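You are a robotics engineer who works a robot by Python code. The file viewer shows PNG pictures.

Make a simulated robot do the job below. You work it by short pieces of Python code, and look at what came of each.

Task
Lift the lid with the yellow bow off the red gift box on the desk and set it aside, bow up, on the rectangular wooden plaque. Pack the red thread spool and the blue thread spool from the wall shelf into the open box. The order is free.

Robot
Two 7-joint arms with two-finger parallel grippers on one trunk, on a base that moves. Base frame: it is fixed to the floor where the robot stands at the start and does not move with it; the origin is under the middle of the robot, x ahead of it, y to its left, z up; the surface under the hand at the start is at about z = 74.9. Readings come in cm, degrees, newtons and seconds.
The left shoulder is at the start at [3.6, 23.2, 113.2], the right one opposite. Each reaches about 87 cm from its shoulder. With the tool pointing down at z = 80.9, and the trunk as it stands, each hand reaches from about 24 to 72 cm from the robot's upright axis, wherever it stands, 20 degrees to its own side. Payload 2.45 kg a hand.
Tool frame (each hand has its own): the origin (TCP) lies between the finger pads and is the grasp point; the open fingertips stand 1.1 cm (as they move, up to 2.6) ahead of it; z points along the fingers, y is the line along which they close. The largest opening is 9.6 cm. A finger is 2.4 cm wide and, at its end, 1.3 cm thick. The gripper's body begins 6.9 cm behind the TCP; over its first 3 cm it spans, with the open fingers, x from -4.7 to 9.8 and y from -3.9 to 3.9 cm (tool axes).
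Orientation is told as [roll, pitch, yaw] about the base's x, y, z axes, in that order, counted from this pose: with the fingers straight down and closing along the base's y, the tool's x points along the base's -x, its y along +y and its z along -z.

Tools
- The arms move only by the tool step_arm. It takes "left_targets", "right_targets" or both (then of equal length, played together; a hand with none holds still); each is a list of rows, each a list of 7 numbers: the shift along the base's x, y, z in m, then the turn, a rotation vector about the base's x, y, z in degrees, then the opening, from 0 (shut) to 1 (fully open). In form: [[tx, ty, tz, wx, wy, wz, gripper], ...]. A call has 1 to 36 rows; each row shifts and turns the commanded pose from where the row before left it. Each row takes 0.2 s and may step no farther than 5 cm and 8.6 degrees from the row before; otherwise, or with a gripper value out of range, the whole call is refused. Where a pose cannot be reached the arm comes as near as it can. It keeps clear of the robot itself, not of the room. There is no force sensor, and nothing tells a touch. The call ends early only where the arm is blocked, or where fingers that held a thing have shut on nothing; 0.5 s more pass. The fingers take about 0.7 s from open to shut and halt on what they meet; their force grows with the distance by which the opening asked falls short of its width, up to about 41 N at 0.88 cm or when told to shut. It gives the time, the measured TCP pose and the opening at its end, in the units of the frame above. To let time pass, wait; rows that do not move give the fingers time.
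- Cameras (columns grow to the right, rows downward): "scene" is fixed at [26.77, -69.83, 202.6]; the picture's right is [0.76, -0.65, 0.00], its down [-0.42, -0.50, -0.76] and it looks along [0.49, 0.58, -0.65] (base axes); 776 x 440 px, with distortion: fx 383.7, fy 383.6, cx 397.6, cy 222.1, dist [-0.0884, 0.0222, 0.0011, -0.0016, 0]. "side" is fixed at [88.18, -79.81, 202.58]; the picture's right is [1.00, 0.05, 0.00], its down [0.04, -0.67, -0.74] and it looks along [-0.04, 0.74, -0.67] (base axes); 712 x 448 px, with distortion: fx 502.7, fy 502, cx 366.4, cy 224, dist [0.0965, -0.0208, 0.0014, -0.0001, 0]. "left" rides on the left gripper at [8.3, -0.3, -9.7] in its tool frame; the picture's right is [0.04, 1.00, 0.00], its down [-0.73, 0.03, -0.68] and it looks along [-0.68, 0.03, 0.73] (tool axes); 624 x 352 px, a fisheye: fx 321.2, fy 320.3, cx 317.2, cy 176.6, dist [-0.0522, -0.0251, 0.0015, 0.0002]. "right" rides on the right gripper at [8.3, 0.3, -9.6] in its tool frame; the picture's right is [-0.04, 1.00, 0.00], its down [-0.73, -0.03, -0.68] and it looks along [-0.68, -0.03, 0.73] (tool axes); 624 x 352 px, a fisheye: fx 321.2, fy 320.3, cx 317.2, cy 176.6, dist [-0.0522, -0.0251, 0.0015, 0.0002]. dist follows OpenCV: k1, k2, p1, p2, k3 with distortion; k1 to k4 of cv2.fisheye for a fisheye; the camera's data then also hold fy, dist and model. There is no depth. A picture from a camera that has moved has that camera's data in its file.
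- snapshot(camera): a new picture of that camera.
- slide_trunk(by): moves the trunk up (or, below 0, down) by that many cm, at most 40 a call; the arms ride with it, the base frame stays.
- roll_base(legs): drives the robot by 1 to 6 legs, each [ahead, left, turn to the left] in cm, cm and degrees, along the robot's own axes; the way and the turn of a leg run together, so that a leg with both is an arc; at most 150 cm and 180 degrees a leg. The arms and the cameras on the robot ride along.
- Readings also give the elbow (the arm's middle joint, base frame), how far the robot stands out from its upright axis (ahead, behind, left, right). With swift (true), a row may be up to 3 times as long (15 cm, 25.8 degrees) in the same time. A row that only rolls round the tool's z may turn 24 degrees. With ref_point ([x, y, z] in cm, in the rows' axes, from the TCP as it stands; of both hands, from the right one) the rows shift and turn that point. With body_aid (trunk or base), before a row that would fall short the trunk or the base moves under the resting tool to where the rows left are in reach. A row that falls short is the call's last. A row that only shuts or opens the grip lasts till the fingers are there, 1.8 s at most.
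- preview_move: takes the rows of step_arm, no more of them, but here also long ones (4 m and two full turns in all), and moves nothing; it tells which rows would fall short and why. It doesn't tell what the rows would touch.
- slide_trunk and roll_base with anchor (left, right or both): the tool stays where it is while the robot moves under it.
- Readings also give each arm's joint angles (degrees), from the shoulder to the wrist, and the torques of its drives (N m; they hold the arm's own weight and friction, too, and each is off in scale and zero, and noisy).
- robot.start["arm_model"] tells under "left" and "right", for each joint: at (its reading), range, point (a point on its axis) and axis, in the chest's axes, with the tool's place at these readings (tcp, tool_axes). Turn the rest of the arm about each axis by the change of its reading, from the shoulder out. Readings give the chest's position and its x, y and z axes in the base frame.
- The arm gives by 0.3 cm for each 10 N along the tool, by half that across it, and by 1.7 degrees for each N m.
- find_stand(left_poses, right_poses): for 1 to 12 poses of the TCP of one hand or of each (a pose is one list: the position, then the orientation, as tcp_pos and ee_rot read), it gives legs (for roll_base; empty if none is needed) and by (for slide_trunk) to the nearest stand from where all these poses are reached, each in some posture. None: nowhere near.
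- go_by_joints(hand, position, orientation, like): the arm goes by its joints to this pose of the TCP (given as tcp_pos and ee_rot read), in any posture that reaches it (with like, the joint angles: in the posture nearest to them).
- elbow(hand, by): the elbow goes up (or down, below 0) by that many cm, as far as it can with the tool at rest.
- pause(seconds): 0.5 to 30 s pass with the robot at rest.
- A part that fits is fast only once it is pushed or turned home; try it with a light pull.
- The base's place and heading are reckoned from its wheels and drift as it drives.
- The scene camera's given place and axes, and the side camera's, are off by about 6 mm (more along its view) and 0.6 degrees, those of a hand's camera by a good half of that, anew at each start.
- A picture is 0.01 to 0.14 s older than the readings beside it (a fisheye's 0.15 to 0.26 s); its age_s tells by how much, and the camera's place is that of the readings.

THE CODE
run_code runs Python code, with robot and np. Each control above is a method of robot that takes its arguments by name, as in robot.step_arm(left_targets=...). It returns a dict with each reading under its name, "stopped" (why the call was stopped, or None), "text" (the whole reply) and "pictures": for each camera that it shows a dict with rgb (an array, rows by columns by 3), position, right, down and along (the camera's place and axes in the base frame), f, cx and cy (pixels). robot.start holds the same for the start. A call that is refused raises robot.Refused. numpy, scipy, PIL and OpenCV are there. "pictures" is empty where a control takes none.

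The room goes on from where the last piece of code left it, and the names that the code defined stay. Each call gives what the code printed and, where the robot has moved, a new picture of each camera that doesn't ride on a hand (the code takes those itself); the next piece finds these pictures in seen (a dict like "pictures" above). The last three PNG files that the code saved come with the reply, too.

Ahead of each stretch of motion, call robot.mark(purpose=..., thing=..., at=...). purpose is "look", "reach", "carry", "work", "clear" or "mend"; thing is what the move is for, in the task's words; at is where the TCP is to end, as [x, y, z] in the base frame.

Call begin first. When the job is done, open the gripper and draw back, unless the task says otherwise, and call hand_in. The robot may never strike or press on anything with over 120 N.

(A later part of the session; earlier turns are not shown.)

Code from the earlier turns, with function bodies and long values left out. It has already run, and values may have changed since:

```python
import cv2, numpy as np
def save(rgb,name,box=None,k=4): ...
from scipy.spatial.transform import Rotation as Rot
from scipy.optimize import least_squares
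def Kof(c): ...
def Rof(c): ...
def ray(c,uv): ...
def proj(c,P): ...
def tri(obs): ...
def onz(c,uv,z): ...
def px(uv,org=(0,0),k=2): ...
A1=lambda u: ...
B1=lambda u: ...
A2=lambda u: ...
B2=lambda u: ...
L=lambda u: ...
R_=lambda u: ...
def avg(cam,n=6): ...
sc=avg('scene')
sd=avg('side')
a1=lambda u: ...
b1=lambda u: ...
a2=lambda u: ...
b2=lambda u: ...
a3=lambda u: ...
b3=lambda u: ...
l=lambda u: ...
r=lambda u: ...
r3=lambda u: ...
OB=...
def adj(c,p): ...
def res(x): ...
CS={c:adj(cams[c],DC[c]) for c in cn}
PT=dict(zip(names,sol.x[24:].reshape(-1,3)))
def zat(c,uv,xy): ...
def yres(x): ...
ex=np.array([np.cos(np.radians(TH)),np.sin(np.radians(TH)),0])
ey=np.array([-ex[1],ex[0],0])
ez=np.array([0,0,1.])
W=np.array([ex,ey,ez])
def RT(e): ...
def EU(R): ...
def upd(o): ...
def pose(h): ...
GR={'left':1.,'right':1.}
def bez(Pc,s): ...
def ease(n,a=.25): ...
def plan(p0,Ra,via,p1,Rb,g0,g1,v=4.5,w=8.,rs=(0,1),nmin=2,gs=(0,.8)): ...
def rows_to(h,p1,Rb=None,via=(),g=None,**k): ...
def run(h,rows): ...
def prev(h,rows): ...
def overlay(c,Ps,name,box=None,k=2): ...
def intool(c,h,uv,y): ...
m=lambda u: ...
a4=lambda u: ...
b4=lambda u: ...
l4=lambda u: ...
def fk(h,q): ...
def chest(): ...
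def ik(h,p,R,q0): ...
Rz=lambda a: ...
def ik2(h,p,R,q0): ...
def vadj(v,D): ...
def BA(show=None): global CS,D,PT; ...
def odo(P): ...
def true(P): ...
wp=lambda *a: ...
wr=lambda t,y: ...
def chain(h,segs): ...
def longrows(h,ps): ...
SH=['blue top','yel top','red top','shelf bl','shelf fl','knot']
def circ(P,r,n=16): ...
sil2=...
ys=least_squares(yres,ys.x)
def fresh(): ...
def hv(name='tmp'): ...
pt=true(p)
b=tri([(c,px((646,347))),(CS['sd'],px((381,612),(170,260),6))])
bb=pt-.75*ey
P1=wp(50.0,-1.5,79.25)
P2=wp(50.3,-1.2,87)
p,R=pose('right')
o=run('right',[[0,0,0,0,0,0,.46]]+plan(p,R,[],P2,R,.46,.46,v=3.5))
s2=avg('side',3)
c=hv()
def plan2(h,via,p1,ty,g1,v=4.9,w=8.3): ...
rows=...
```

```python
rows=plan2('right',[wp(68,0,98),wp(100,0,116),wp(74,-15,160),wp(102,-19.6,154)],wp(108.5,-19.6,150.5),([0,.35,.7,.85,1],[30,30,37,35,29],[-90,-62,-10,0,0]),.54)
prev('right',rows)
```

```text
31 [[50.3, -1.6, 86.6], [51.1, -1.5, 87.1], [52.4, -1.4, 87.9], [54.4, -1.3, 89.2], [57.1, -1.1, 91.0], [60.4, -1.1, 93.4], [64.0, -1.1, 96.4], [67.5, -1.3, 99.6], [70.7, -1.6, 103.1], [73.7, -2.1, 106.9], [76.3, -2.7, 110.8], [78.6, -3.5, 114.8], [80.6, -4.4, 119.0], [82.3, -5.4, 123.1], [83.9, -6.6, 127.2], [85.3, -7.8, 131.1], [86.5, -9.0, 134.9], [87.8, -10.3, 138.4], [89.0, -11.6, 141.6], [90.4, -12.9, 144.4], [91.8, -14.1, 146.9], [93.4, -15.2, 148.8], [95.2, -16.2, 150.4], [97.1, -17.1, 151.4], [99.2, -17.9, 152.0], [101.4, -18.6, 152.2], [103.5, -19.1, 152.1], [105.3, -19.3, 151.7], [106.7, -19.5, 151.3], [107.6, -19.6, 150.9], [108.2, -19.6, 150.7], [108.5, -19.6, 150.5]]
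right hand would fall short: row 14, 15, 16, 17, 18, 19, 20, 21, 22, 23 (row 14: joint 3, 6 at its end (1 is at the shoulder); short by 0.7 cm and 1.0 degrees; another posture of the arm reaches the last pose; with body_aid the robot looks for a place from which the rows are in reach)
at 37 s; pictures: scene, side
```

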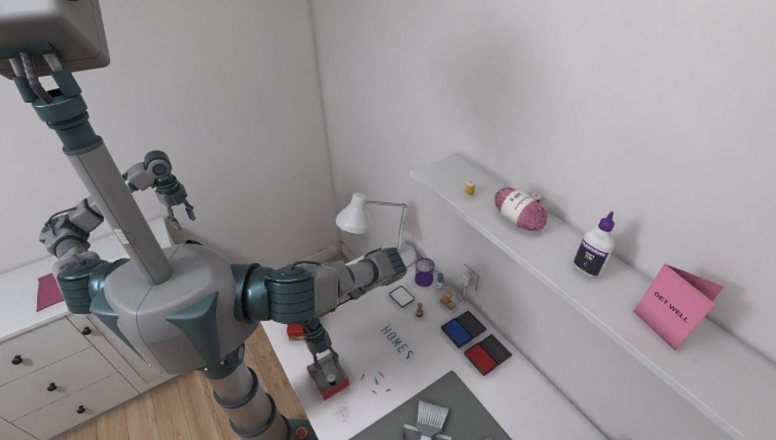

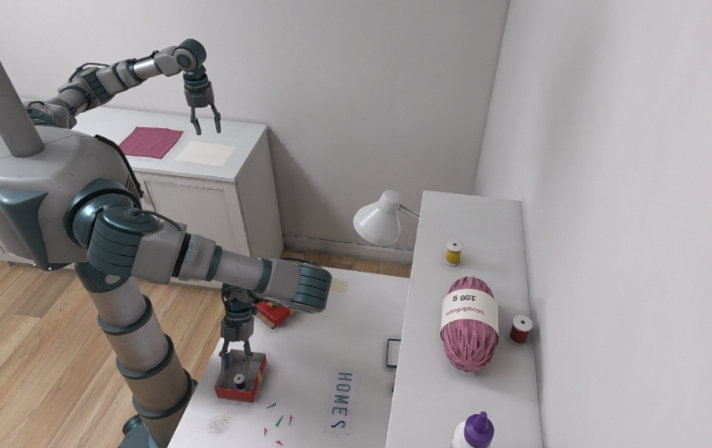

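```python
import io,contextlib
cand={}
for yv in (0,6):
  for tm in (40,48):
    for ym in (-62,-35):
        with contextlib.redirect_stdout(io.StringIO()):
            rows=plan2('right',[wp(68,yv*.5,98),wp(100,yv*1.5,116),wp(72,-15+yv*3,160),wp(102,-19.6,154)],wp(108.5,-19.6,150.5),([0,.35,.6,.75,1],[30,32,tm,tm,29],[-90,ym,ym*.2,0,0]),.54)
        cand[yv,tm,ym]=rows
        print(yv,tm,ym,len(rows),robot.preview_move(right_targets=rows+[list(W.T@[.025,0,-.04])+list(4*ey)+[.54],[0,0,-.05,0,0,0,.54]])['text'][:190])
```

```text
0 40 -62 31 right hand would fall short: row 14, 15, 16, 17, 18, 19, 20, 21, 22, 23 (row 14: joint 3, 6 at its end (1 is at the shoulder); short by 1.2 cm and 2.0 degrees; another posture of the arm rea
0 40 -35 31 every row is in reach
0 48 -62 31 right hand would fall short: row 14, 15, 16, 17, 18, 19, 20, 21, 22, 23 (row 14: joint 3, 6 at its end (1 is at the shoulder); short by 1.7 cm and 3.0 degrees; another posture of the arm rea
0 48 -35 31 every row is in reach
6 40 -62 31 every row is in reach
6 40 -35 31 every row is in reach
6 48 -62 31 every row is in reach
6 48 -35 31 every row is in reach
at 37 s; pictures: scene, side
```

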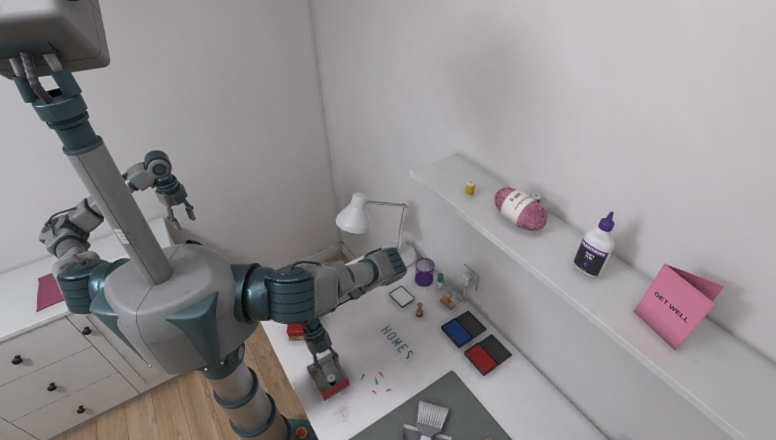

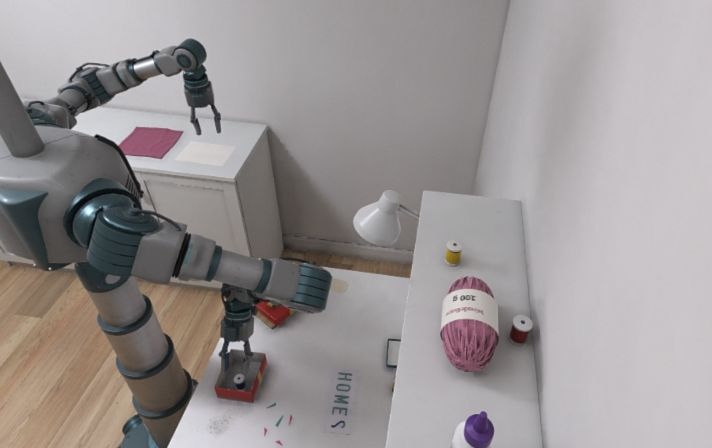

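```python
sil=[(CS['sd'] if i<17 else CS['sc'] if i<33 else CS['r3'],u) for i,(_,u) in enumerate(sil2)]
ys=least_squares(lambda x:yres(x)[:-1]+[x[2]-x[5]-137.1],ys.x);YC=W@ys.x[:3];print(YC,ys.x[3:])
def handpts(w):
    P=[[x,s*y,z] for x in(-1.3,1.3) for s in(-1,1) for y in(w/2,w/2+1.5) for z in np.linspace(-7,2.6,14)]
    P+=[[x,y,z] for x in(-2.5,0,2.5) for y in(-3.9,-2,0,2,3.9) for z in(-7.2,-10)]+[[-4.7,0,-8],[-4.7,0,-12]]
    P+=[[x,y,z] for x,z in((9.8,-8.8),(8.3,-9.6),(7.2,-10.6),(10.8,-10.3)) for y in(-1.5,0,1.5)]
    return np.array(P)
def clear(rows,extra=None):
    p,R=pose('right');out=[]
    for r_ in rows:
        p=p+np.array(r_[:3])*100;R=Rot.from_rotvec(r_[3:6],degrees=True).as_matrix()@R
        H=handpts(max(r_[6]*9.6,2.7))
        if extra is not None:H=np.r_[H,extra]
        Q=np.array([W@true(p+R@v) for v in H])
        u=(Q-YC)/ys.x[3:6];n=np.linalg.norm(u,axis=1);dy=((n-1)*4.35).min()
        ds=np.hypot(np.maximum(94.1-Q[:,0],0),np.maximum(np.maximum(Q[:,2]-137.3,134.3-Q[:,2]),0)).min()
        dl=(np.linalg.norm(Q-W@PT['yel top'],axis=1)-1.5).min()
        out.append([*(W@true(p)),dy,ds,114.0-Q[:,0].max(),dl])
    return np.array(out)
rows=cand[6,40,-35];cc=clear(rows);print(cc.round(1)[12:])
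if cc[:,3:].min()>2:
    robot.mark(purpose='reach',thing='red thread spool',at=wp(111.2,-19.7,141.4).tolist())
    o=run('right',rows);print(W@true(pose('right')[0]),o['right_elbow'],o['chest position'])
    robot.snapshot(camera='right');c=hv('r6')
    overlay(c,circ(PT['red top'],1.4)+[PT['red top'],PT['yel top']],'a.png')
    s2=avg('side',3);save(s2['rgb'],'b.png',(400,180,580,390),5)
```

```text
[103.9  -20.81 141.19] [ 4.35  8.37  4.21 -7.4 ]
[[ 81.9   2.7 123.1  22.9  12.6  27.9  21.5]
 [ 83.3   2.  127.2  20.5  10.3  26.6  18.8]
 [ 84.7   1.  131.1  18.9   7.2  25.5  16.9]
 [ 85.9  -0.1 134.9  15.8   4.6  24.5  14.1]
 [ 87.1  -1.5 138.4  13.1   3.6  23.5  11.1]
 [ 88.3  -3.  141.6  10.8   4.1  22.5   8.9]
 [ 89.7  -4.7 144.4   9.2   5.5  21.3   7.4]
 [ 91.2  -6.6 146.9   8.1   7.   19.9   6.7]
 [ 92.8  -8.5 148.8   7.3   8.7  18.4   6.7]
 [ 94.6 -10.5 150.4   6.7  10.2  16.7   6.9]
 [ 96.7 -12.5 151.4   6.   11.3  14.7   7.2]
 [ 98.8 -14.4 152.    5.1  11.9  12.6   7.9]
 [101.1 -16.1 152.2   4.4  12.1  10.3   9. ]
 [103.4 -17.6 152.1   3.9  11.9   8.1  10.3]
 [105.3 -18.6 151.7   3.7  11.5   6.3  11.3]
 [106.7 -19.2 151.3   3.7  11.1   4.9  12.1]
 [107.6 -19.5 150.9   3.7  10.7   4.   12.5]
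 [108.2 -19.6 150.7   3.8  10.5   3.4  12.8]
 [108.5 -19.6 150.5   3.8  10.3   3.1  12.9]]
right 31 rows; stopped: None [105.69, -30.86, 150.49] [0.1, -29.3, -6.0] 5.18 [146.8, 75.2, -104.9, 53.0, -117.7, 102.1, -161.9] t 44.7
[108.52 -19.39 150.49] [70.51, -34.59, 149.35] [23.73, -3.38, 139.73]
at 45 s; pictures: scene, side, a.png, b.png
```

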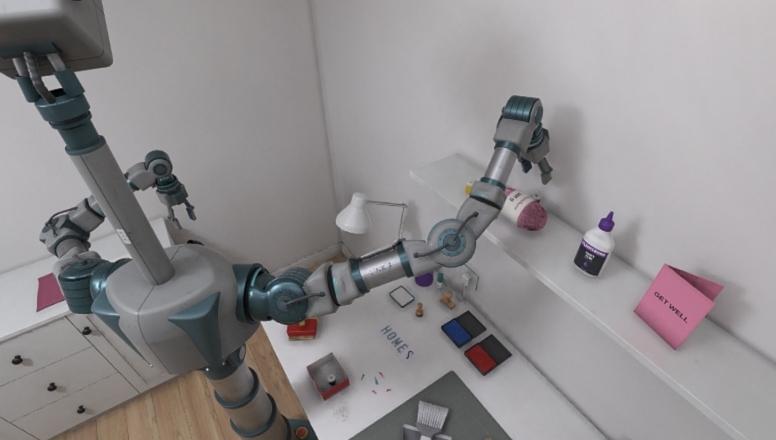

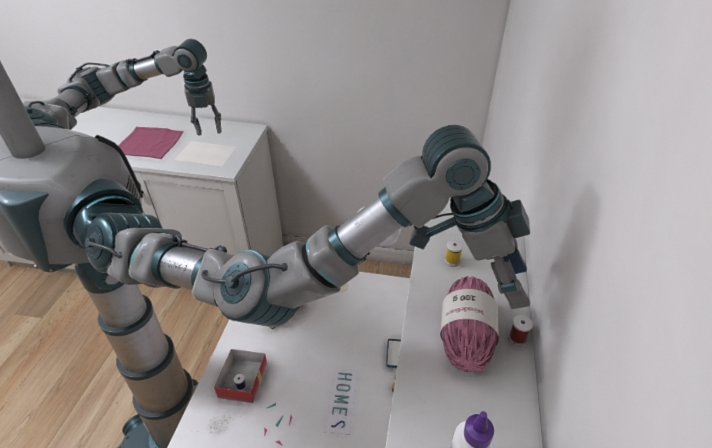

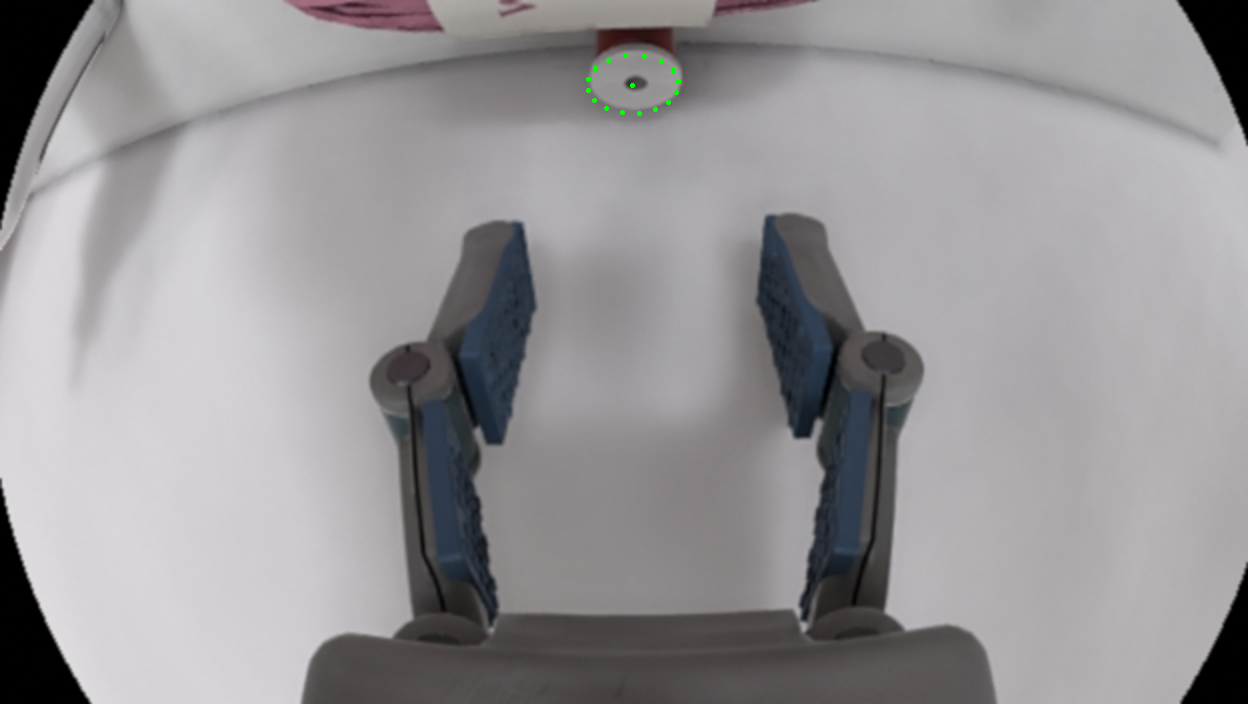

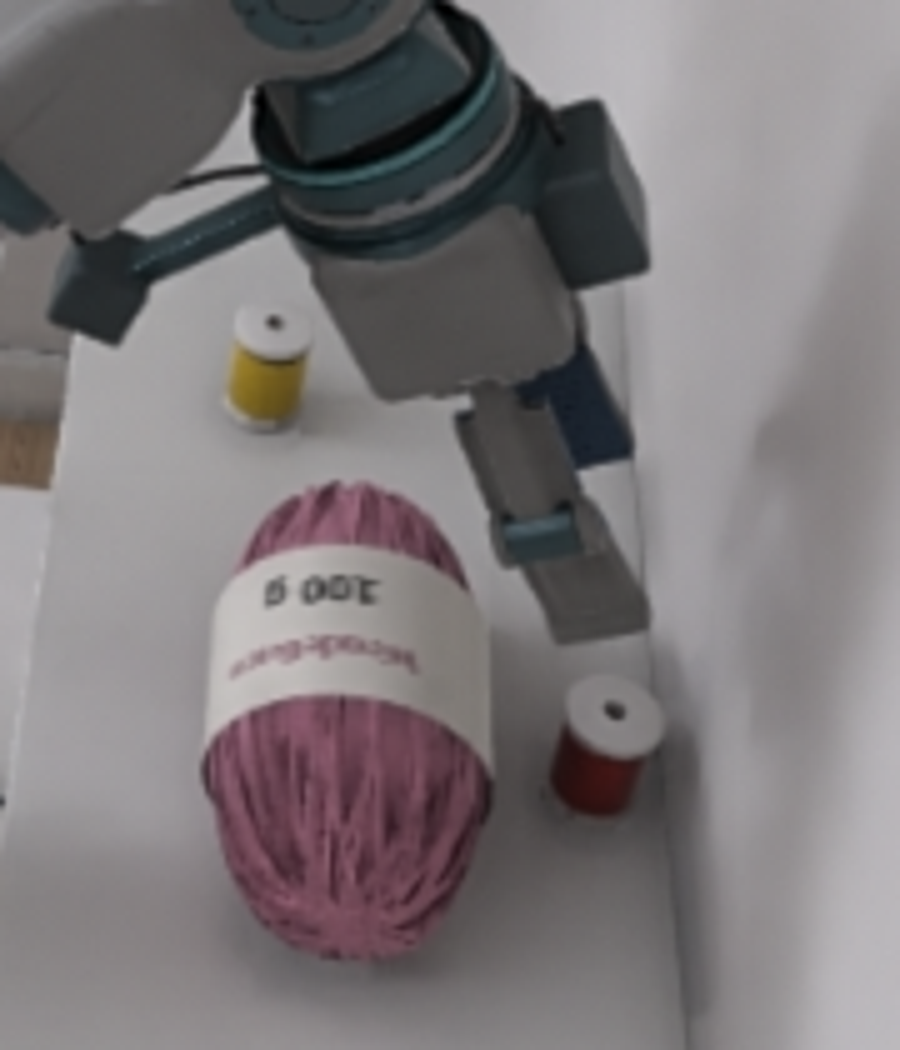

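```python
print('red',W@onz(c,px((636,83)),141.5),W@tri([(c,px((636,83))),(CS['sd'],px((616,711),(400,180),5))])[0])
print('wall',[W@onz(c,px(u),137.25) for u in[(400,68),(550,47),(760,44),(1000,78)]])
d=ray(c,px((570,32)));print('yarn edge dist from centre line',abs(np.cross((YC-W@c['position'])[[0,2]],(W@d)[[0,2]]/np.linalg.norm((W@d)[[0,2]]))))
PR=wp(111.0,-19.7,141.5);RR=wr(24,0)
rows=rows_to('right',PR,RR,via=[wp(110.5,-19.7,147.5)],g=.5,v=1.8)
print(clear(rows).round(2))
prev('right',rows+[list(W.T@[-.002,0,.035])+[0,0,0,.5],list(W.T@[-.013,0,.03])+[0,0,0,.5],list(W.T@[-.03,0,.035])+list(-3*ey)+[.5],list(W.T@[-.06,0,.01])+list(-4*ey)+[.5]])
```

```text
red [111.42 -19.68 141.5 ] [111.66 -19.67 141.31]
wall [array([113.8 , -29.08, 137.25]), array([113.66, -22.92, 137.25]), array([113.69, -15.  , 137.25]), array([113.97,  -4.02, 137.25])]
yarn edge dist from centre line 4.002354328567824
[[108.76 -19.42 150.12   3.64   9.91   2.84  12.72]
 [109.24 -19.5  149.2    3.25   8.98   2.38  12.71]
 [109.72 -19.57 148.04   2.83   7.83   1.92  12.69]
 [110.13 -19.62 146.75   2.5    6.54   1.54  12.6 ]
 [110.47 -19.66 145.32   2.14   5.11   1.22  12.45]
 [110.75 -19.69 143.75   1.71   3.54   0.97  12.24]
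 [110.93 -19.7  142.22   1.26   2.01   0.81  11.84]
 [111.   -19.7  141.5    1.04   1.3    0.75  11.57]]
every row is in reach
at 45 s; pictures: scene, side
```

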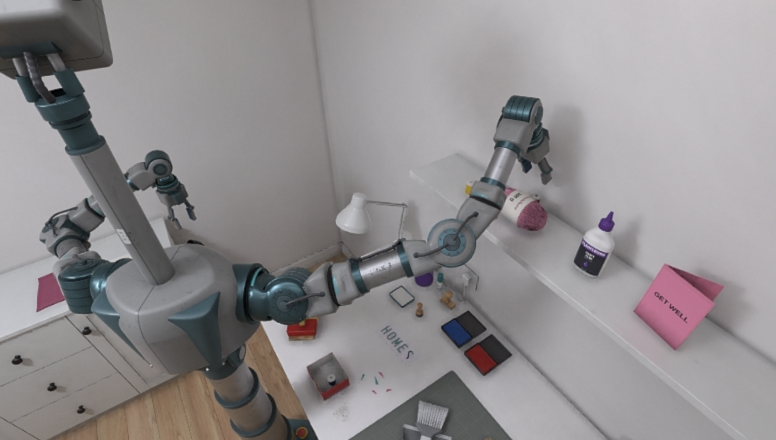

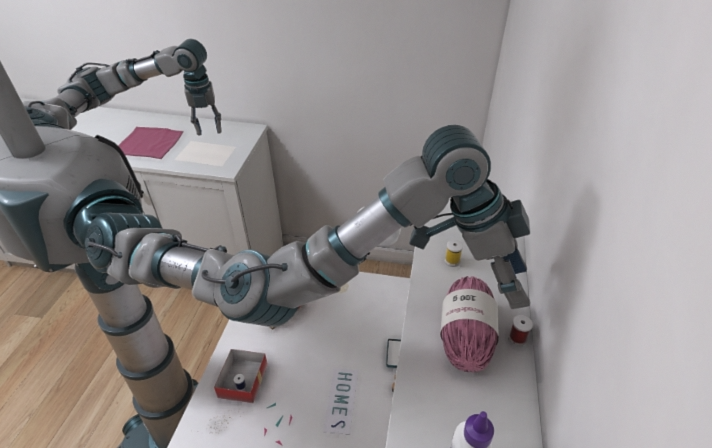

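```python
PR=wp(110.92,-19.7,141.45)
robot.mark(purpose='reach',thing='red thread spool',at=PR.tolist())
o=run('right',rows_to('right',PR,RR,via=[wp(110.4,-19.7,147.5)],g=.5,v=1.8));print(W@true(pose('right')[0]),o['right_joint torques'])
s2=avg('side',3);s2=dict(CS['sd'],rgb=s2['rgb']);overlay(s2,[PT['red top']],'b.png',(400,210,580,390),6)
c=hv();save(c['rgb'],'a.png',None,2)
```

```text
right 8 rows; stopped: None [107.8, -31.45, 141.29] [-0.2, -23.9, -6.1] 4.91 [136.3, 79.0, -105.7, 51.0, -111.9, 95.5, -161.6] t 46.9
[110.68 -19.75 141.29] [8.8, -13.76, 7.5, 1.35, -0.3, -0.29, -0.27]
at 47 s; pictures: scene, side, b.png, a.png
```

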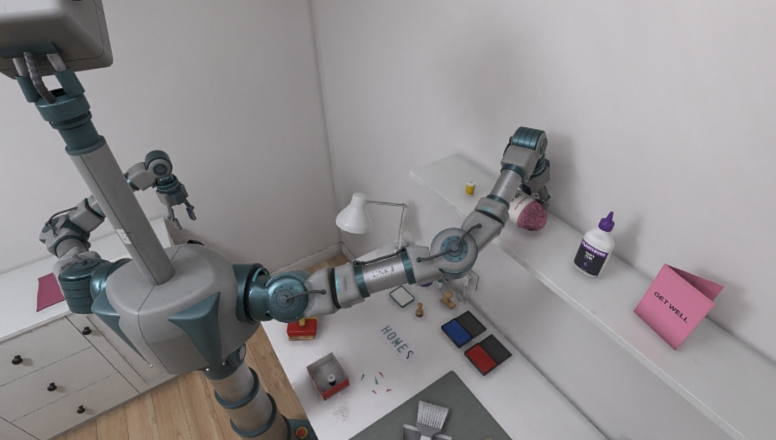

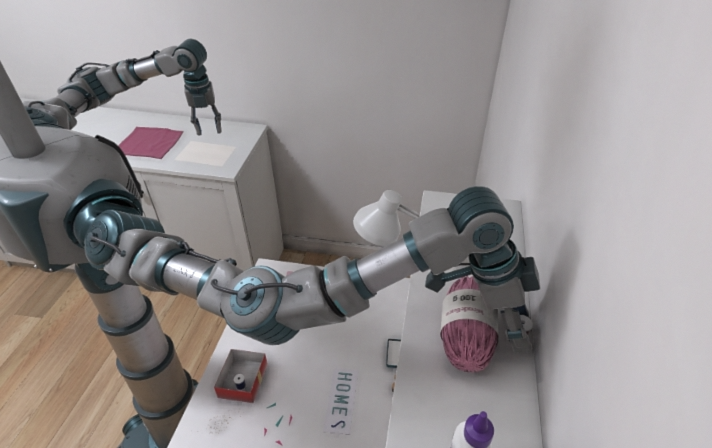

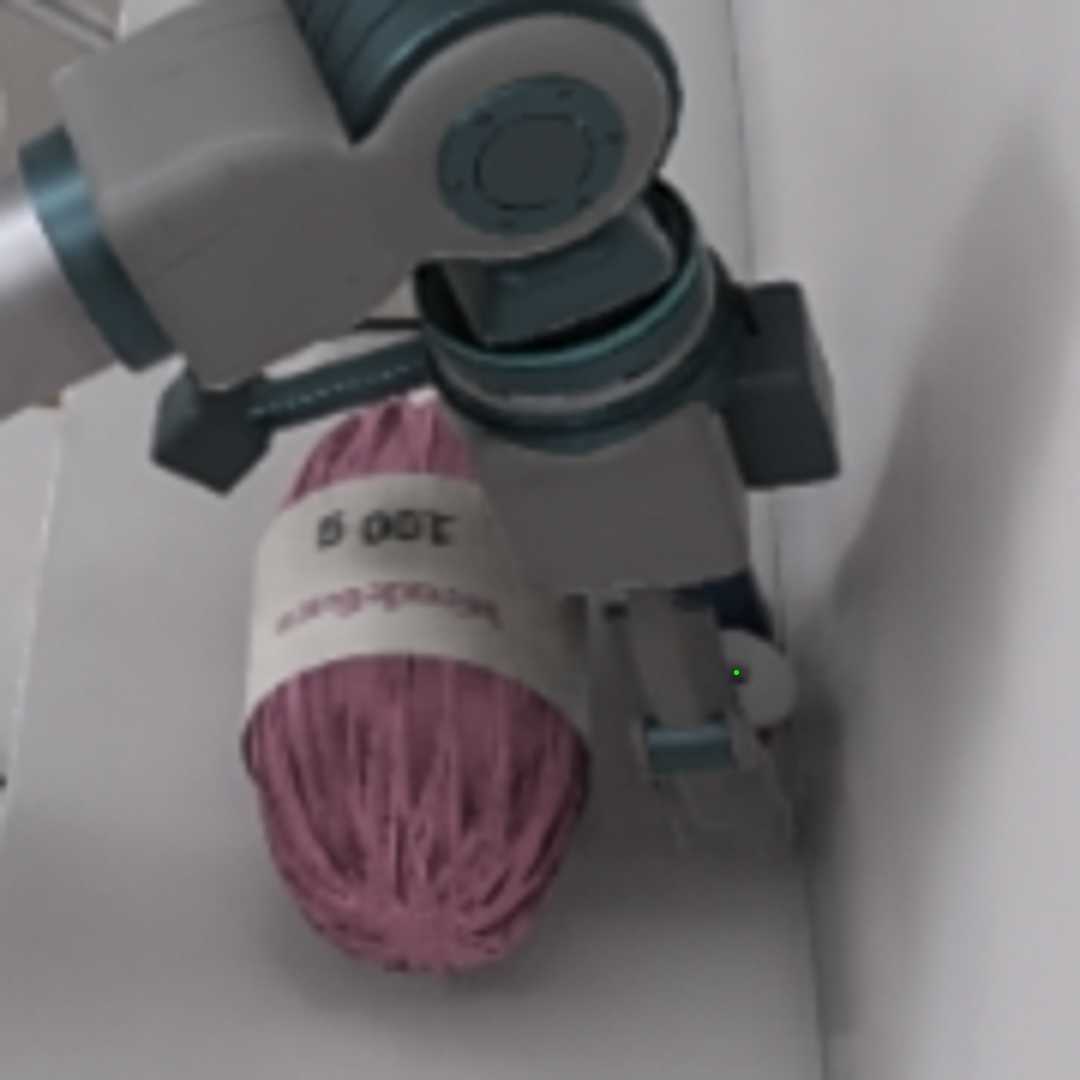

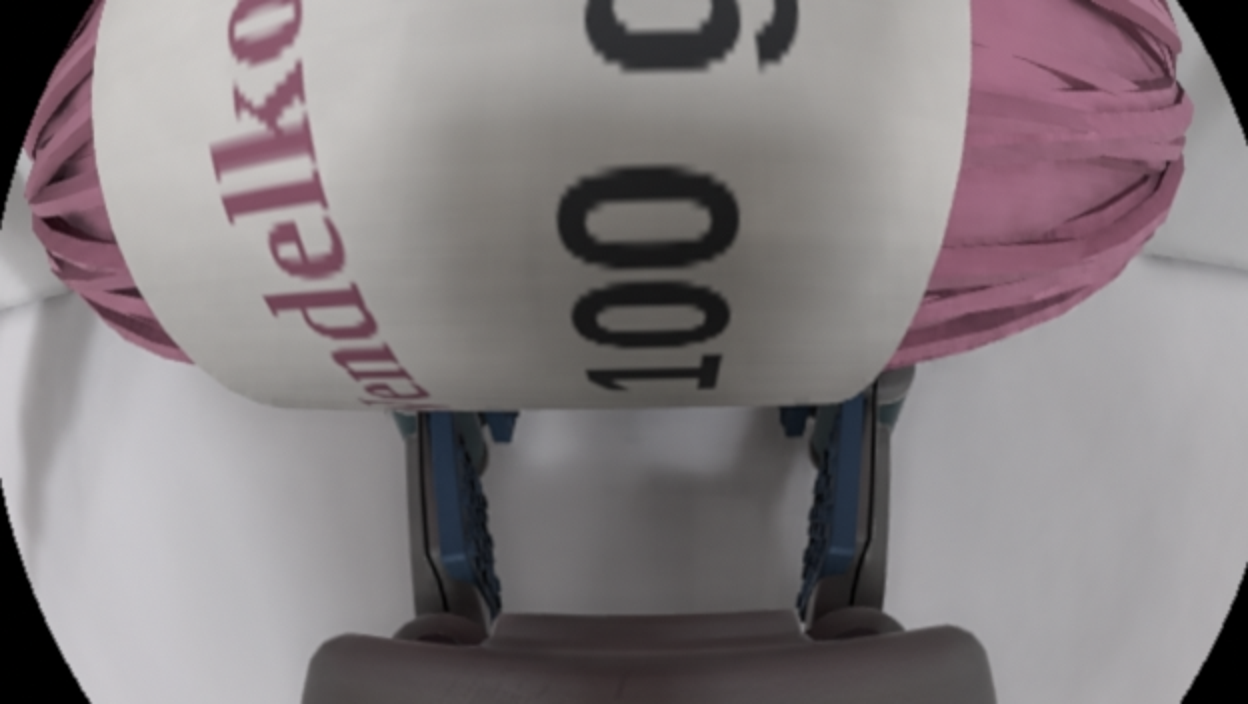

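```python
o=run('right',[list(ex*.002+ez*.001)+[0,0,0,.42],[0,0,0,0,0,0,.18]]);PRg,RRg=pose('right');print(W@true(PRg),o['right_joint torques'])
sp=np.array([RRg.T@(odo(q)-PRg) for z in(137.3,139,141.5) for q in circ(W.T@[111.5,-19.7,z],1.4,8)])
from scipy.interpolate import PchipInterpolator
def spline(h,wps,v0=1.0,v=4.8,w=8.2,acc=.55):
    # wps: X,Y,Z,tilt,yaw in the wall frame; first is the present pose
    p0,Ra=pose(h);A=np.array(wps,float);s=np.r_[0,np.cumsum(np.linalg.norm(np.diff(A[:,:3],axis=0),axis=1))];f=PchipInterpolator(s,A)
    for n in range(3,80):
        i=np.arange(n);st=np.minimum(v,np.minimum(v0+acc*i,1.2+.9*i[::-1]))
        if st.sum()<s[-1]:continue
        Q=f(np.cumsum(st)*s[-1]/st.sum());P=[p0]+[wp(q[:3]) for q in Q];Rs=[Ra]+[wr(q[3],q[4]) for q in Q]
        dR=np.array([Rot.from_matrix(b@a.T).as_rotvec(degrees=True) for a,b in zip(Rs,Rs[1:])]);dP=np.diff(P,axis=0)
        if np.linalg.norm(dP,axis=1).max()<=4.95 and np.linalg.norm(dR,axis=1).max()<=w:break
    return np.c_[dP/100,dR,np.full(n,GR[h])].tolist()
w0=W@true(PRg)
rows=spline('right',[[*w0,24,0],[w0[0]-.1,w0[1],145,24,0],[109.6,-19.7,149,26,0],[105.5,-18.8,152.5,31,0],[99,-14.5,152.5,36,0],[91.5,-6.5,147.5,38,0],[86,0,136,36,-10],[80,3.5,119,30,-35],[67,3.3,101,26,-68],[53,3.1,93,24,-88],[50.1,3.0,86.5,24,-90]],acc=.45)
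print(len(rows));print(clear(rows,sp).round(1)[:22])
prev('right',rows+[[0,0,-.07,0,0,0,.18]])
s2=avg('side',3);s2=dict(CS['sd'],rgb=s2['rgb']);overlay(s2,[PT['red top']],'b.png',(400,210,580,390),6)
```

```text
right 2 rows; stopped: None [108.07, -31.39, 141.38] [-0.2, -23.9, -6.1] 2.72 [135.9, 78.1, -105.7, 49.5, -111.6, 95.2, -162.2] t 47.9
[110.94 -19.66 141.38] [8.24, -13.38, 7.15, 1.34, -0.28, -0.3, -0.21]
30
[[110.9 -19.7 142.3   1.3   1.    0.8  11.9]
 [110.9 -19.7 143.7   1.8   2.3   0.9  12.6]
 [110.8 -19.7 145.5   1.8   4.1   1.   13.5]
 [110.2 -19.7 147.7   1.8   6.3   1.5  13.8]
 [108.9 -19.6 150.    2.2   8.6   2.7  13.8]
 [106.5 -19.1 152.2   3.2  10.8   5.1  13.3]
 [103.5 -17.9 152.5   3.2  11.    7.9  11.7]
 [100.1 -15.4 152.5   3.9  11.   11.1   9.6]
 [ 97.  -12.6 152.1   5.1  10.6  14.2   8. ]
 [ 94.   -9.4 150.1   6.3   8.6  17.1   6. ]
 [ 91.5  -6.5 147.5   8.    6.5  19.6   5.7]
 [ 89.5  -4.1 144.5   9.6   4.   21.6   7.1]
 [ 87.8  -1.9 140.6  11.8   3.5  23.3   9.5]
 [ 86.2  -0.2 136.6  14.7   4.9  24.8  12.7]
 [ 84.7   1.1 132.5  18.    7.   26.1  16.2]
 [ 83.3   2.2 128.2  20.2  10.3  27.3  18.4]
 [ 81.9   3.1 123.8  22.4  12.2  28.6  21. ]
 [ 80.3   3.5 119.7  25.2  14.7  30.1  24.1]
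 [ 78.3   3.5 115.7  28.4  17.6  32.   27.5]
 [ 75.9   3.5 111.6  32.   21.2  34.4  31.1]
 [ 73.2   3.4 107.8  35.9  25.3  37.1  35.2]
 [ 70.2   3.4 104.2  40.   29.4  40.1  39.3]]
every row is in reach
at 48 s; pictures: scene, side, b.png
```

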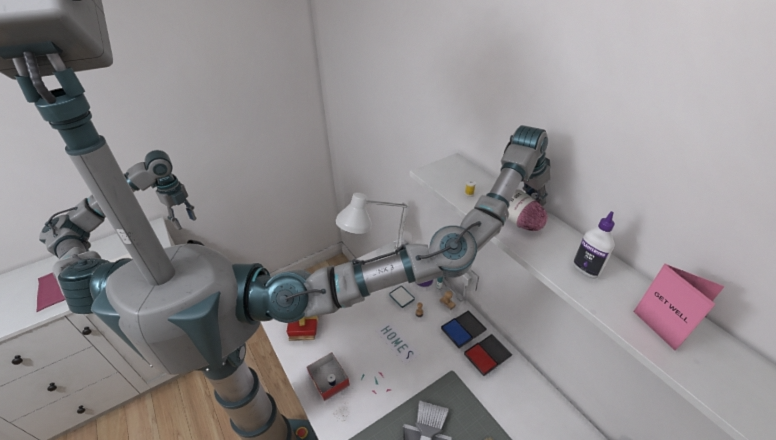

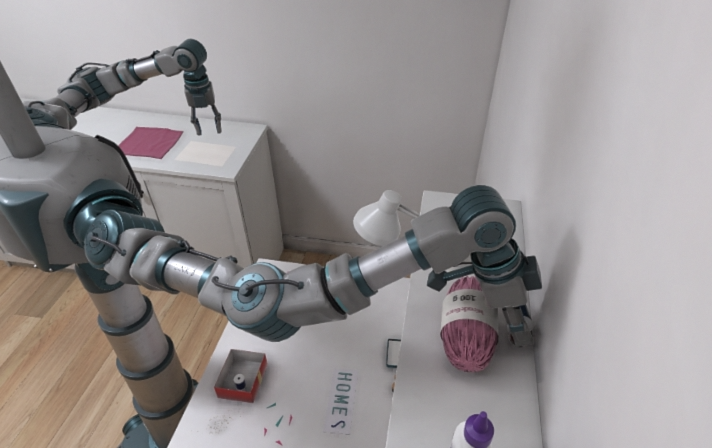

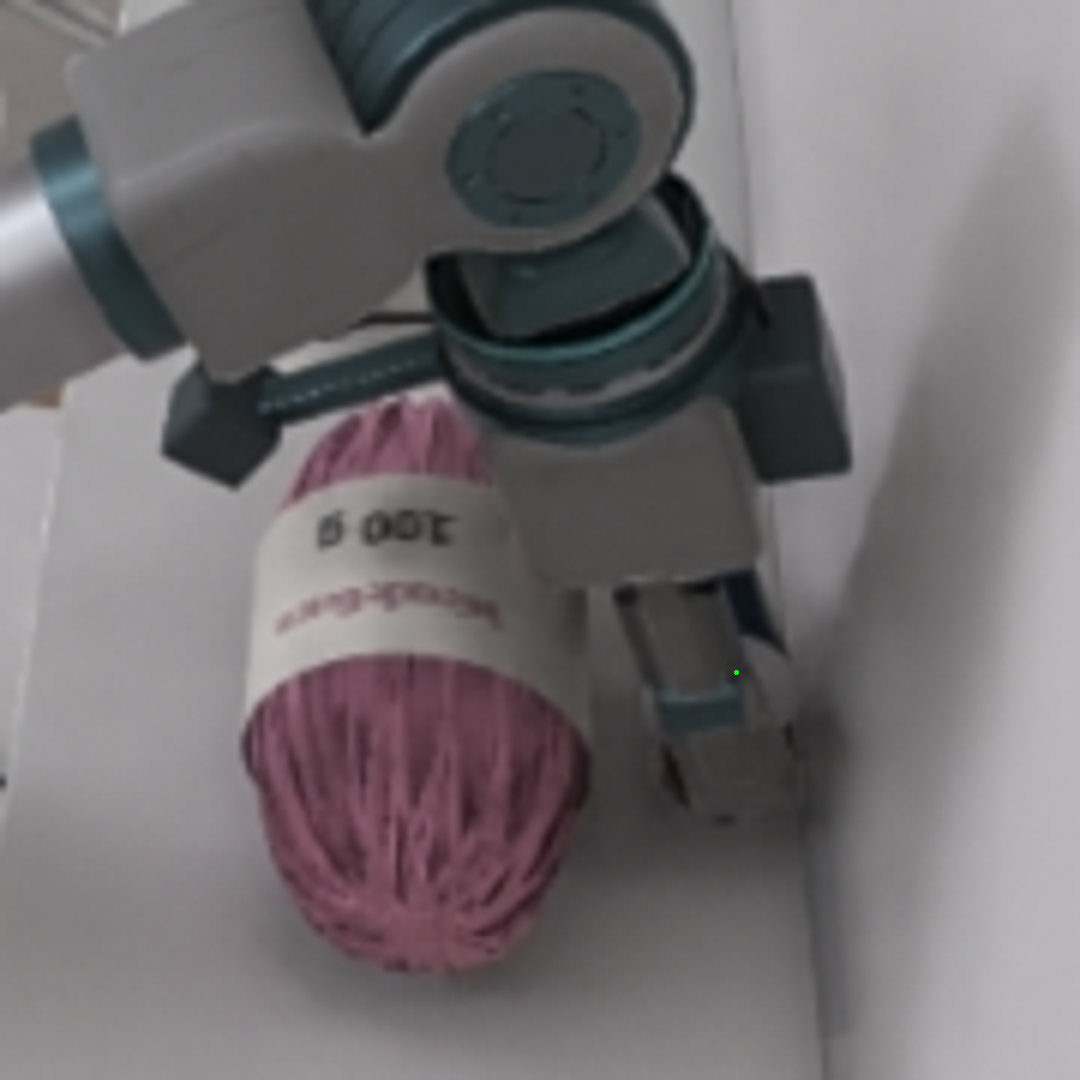

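```python
robot.mark(purpose='carry',thing='red thread spool',at=wp(50.0,3.0,79.6).tolist())
o=run('right',rows);print(W@true(pose('right')[0]),o['right_joint torques'])
robot.snapshot(camera='right');c=hv();overlay(c,[PT['box nr'],PT['box fr']],'a.png')
s2=avg('side',3);save(s2['rgb'],'b.png',(190,310,300,420),8)
```

```text
right 30 rows; stopped: None [49.94, -2.27, 86.58] [0.3, -24.0, -96.2] 2.72 [60.5, 33.5, -122.9, 111.2, -115.5, 72.7, 53.6] t 54.9
[50.08  3.19 86.58] [11.78, 3.43, 5.96, 3.43, 0.19, 0.39, -0.28]
at 55 s; pictures: scene, side, a.png, b.png
```

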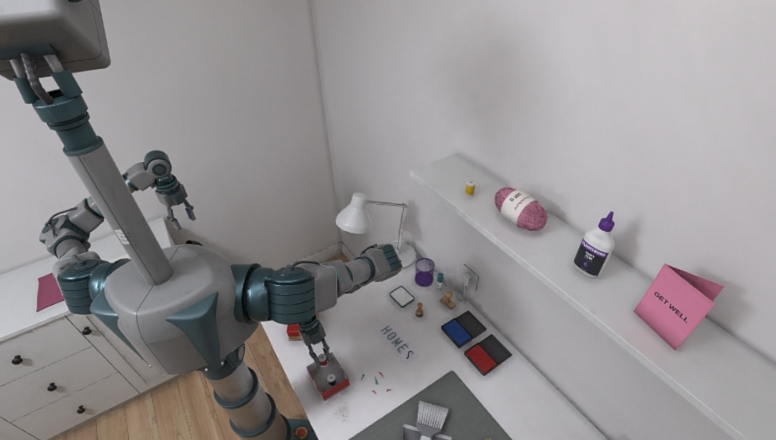

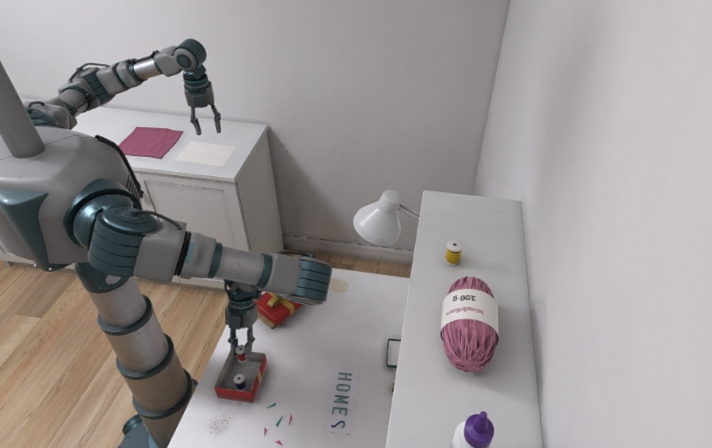

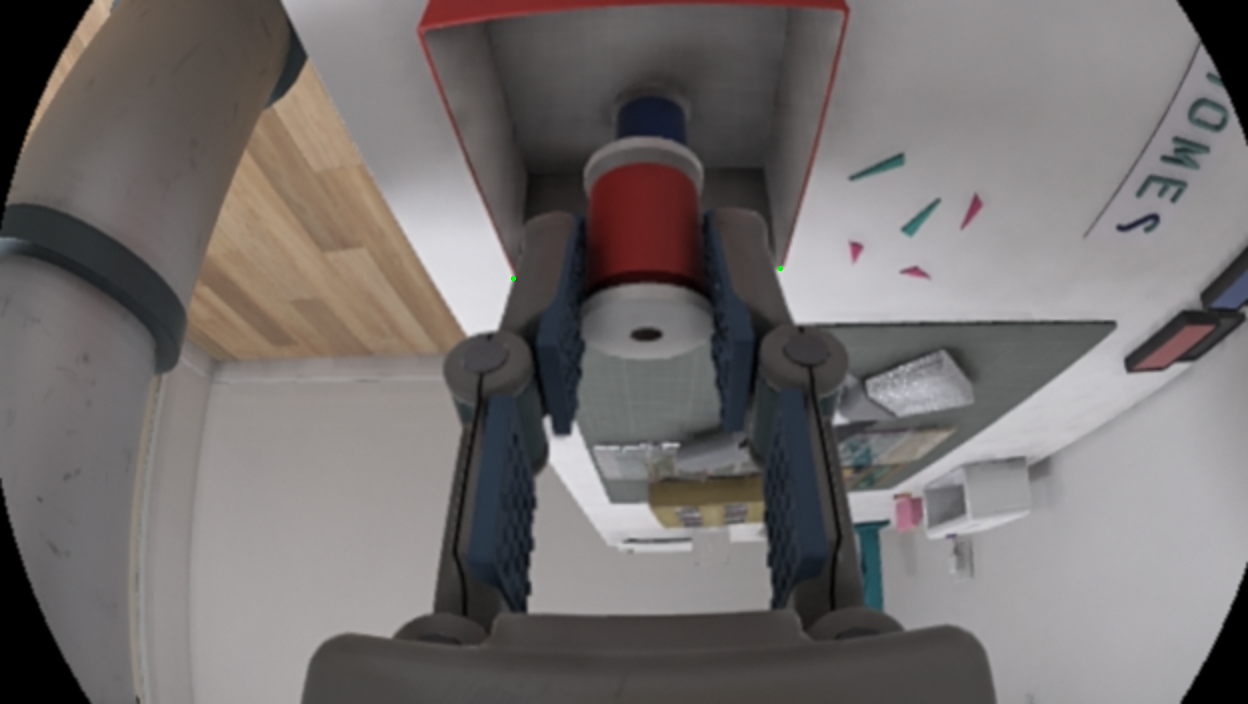

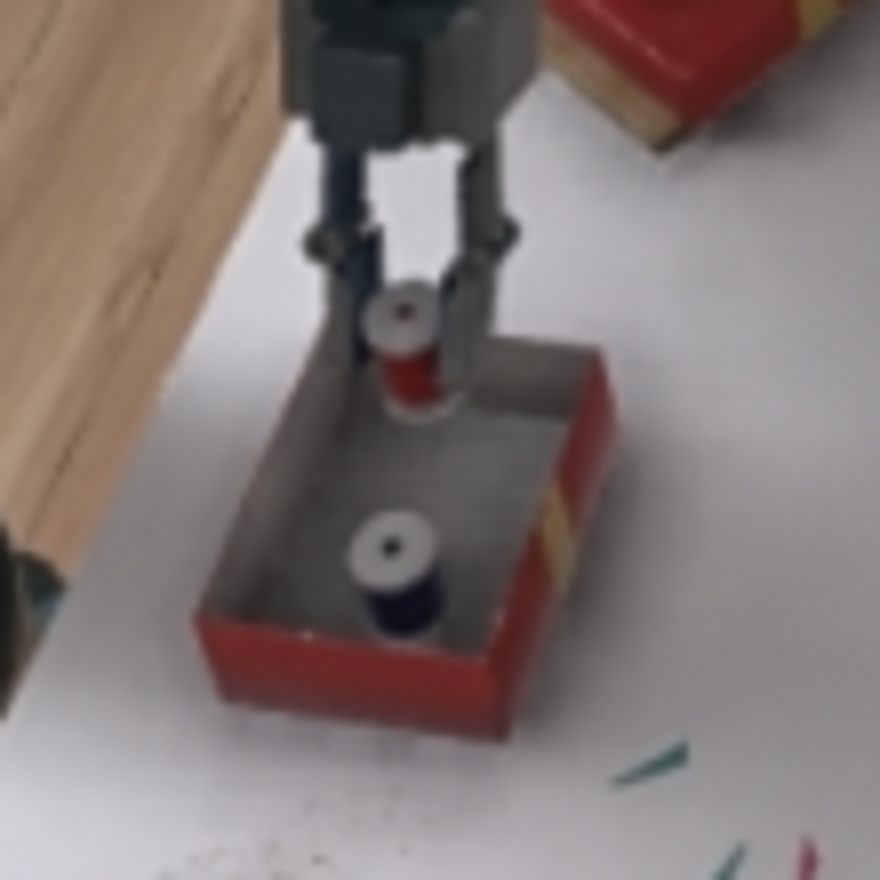

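```python
P3=wp(50.05,2.9,79.55)
robot.mark(purpose='carry',thing='red thread spool',at=P3.tolist())
o=run('right',rows_to('right',P3,wr(24,-90),v=2.2));print(W@true(pose('right')[0]),o['right_joint torques'])
c=hv();save(c['rgb'],'a.png',None,2)
```

```text
right 4 rows; stopped: None [49.97, -2.82, 79.78] [-0.2, -24.1, -95.6] 2.72 [53.4, 29.6, -123.5, 97.9, -117.5, 66.6, 48.0] t 56.1
[50.17  2.65 79.78] [11.57, 2.51, 5.98, 2.2, -0.37, -0.15, -0.33]
at 56 s; pictures: scene, side, a.png
```

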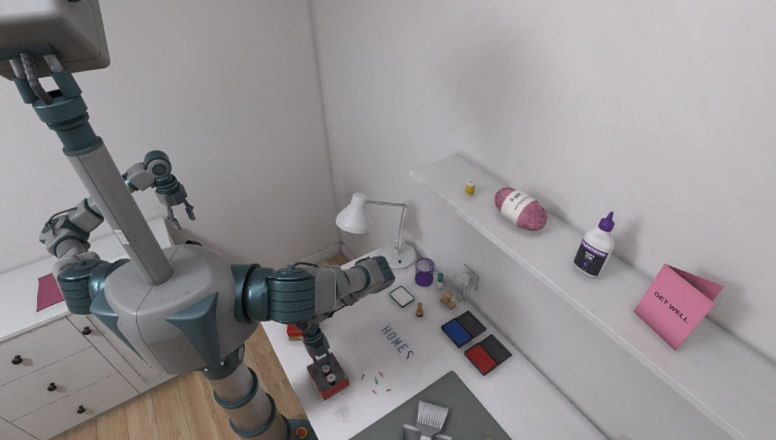

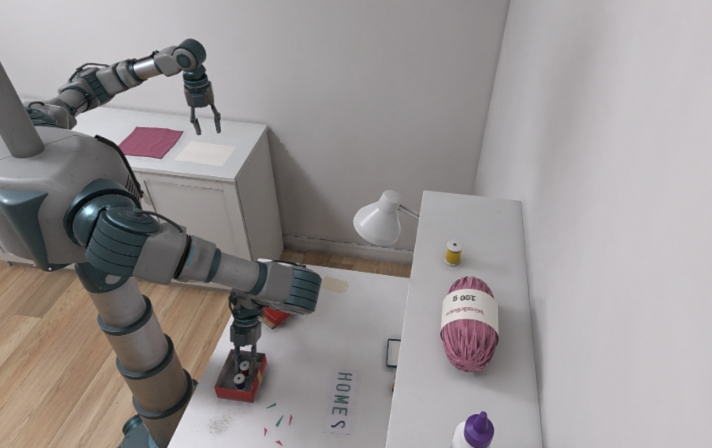

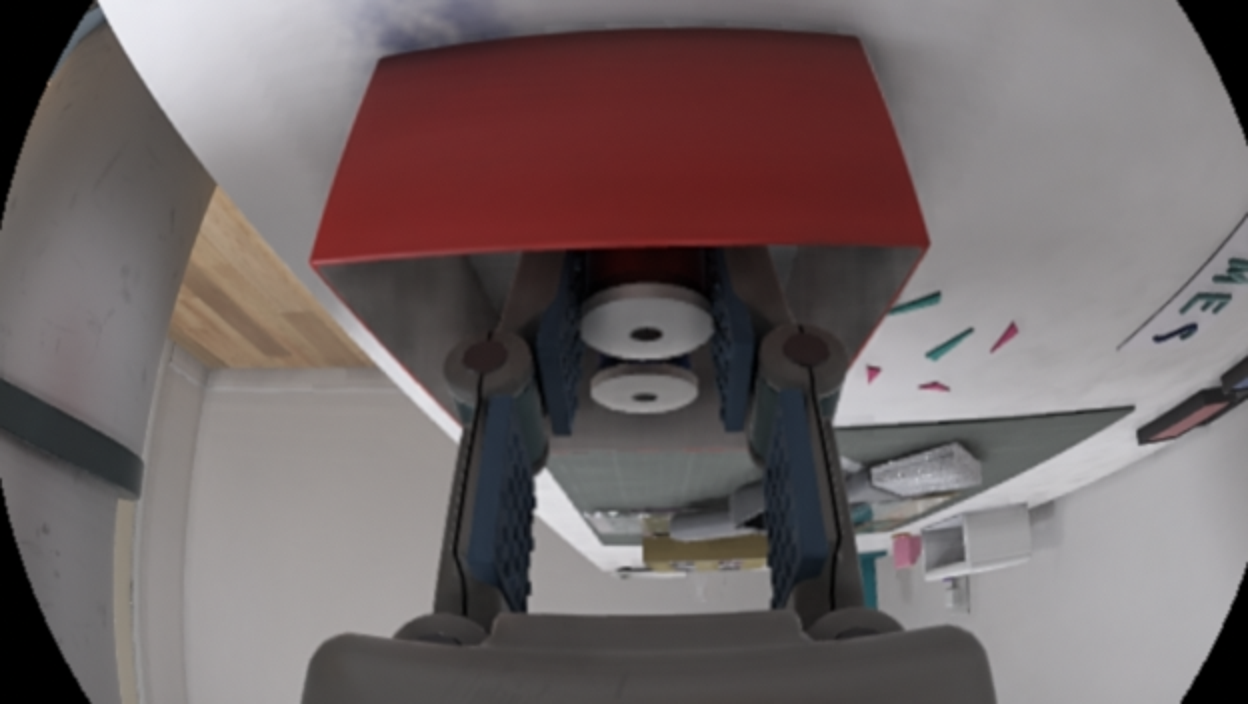

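```python
PE=wp(64,6,100);p,R=pose('right')
back=plan(p-[0,0,.17],R,[wp(50.2,2.8,90),wp(51,3,95)],PE,R,.46,1.,gs=(.4,1))
t=robot.preview_move(right_targets=back)['text'];print(t)
o=run('right',[[0,0,-.0017,0,0,0,.18]])
robot.mark(purpose='clear',thing='red thread spool',at=PE.tolist())
o=run('right',[[0,0,0,0,0,0,.46]]+back)
s2=avg('side',4);s1=avg('scene',4)
save(s2['rgb'],'a.png',(190,250,350,420),6);save(s1['rgb'],'b.png',(270,270,400,420),7)
d1=np.abs(s1['rgb']-sc['rgb'])[:, :712];d2=np.abs(s2['rgb']-sd['rgb'])
save(np.clip(np.vstack([np.abs(s1['rgb']-sc['rgb'])[:,64:],d2])*4,0,255),'c.png',None,1.4)
cl9=avg('left',3)
```

```text
every row is in reach
right 1 rows; stopped: None [49.96, -2.79, 79.76] [-0.1, -24.3, -95.6] 2.72 [53.4, 29.5, -123.4, 97.7, -117.3, 66.8, 48.0] t 56.6
right 10 rows; stopped: None [64.0, -0.44, 100.04] [-0.3, -23.9, -95.6] 9.57 [81.5, 51.3, -118.1, 116.7, -98.6, 82.1, 31.1] t 60.1
at 60 s; pictures: scene, side, a.png, b.png, c.png
```

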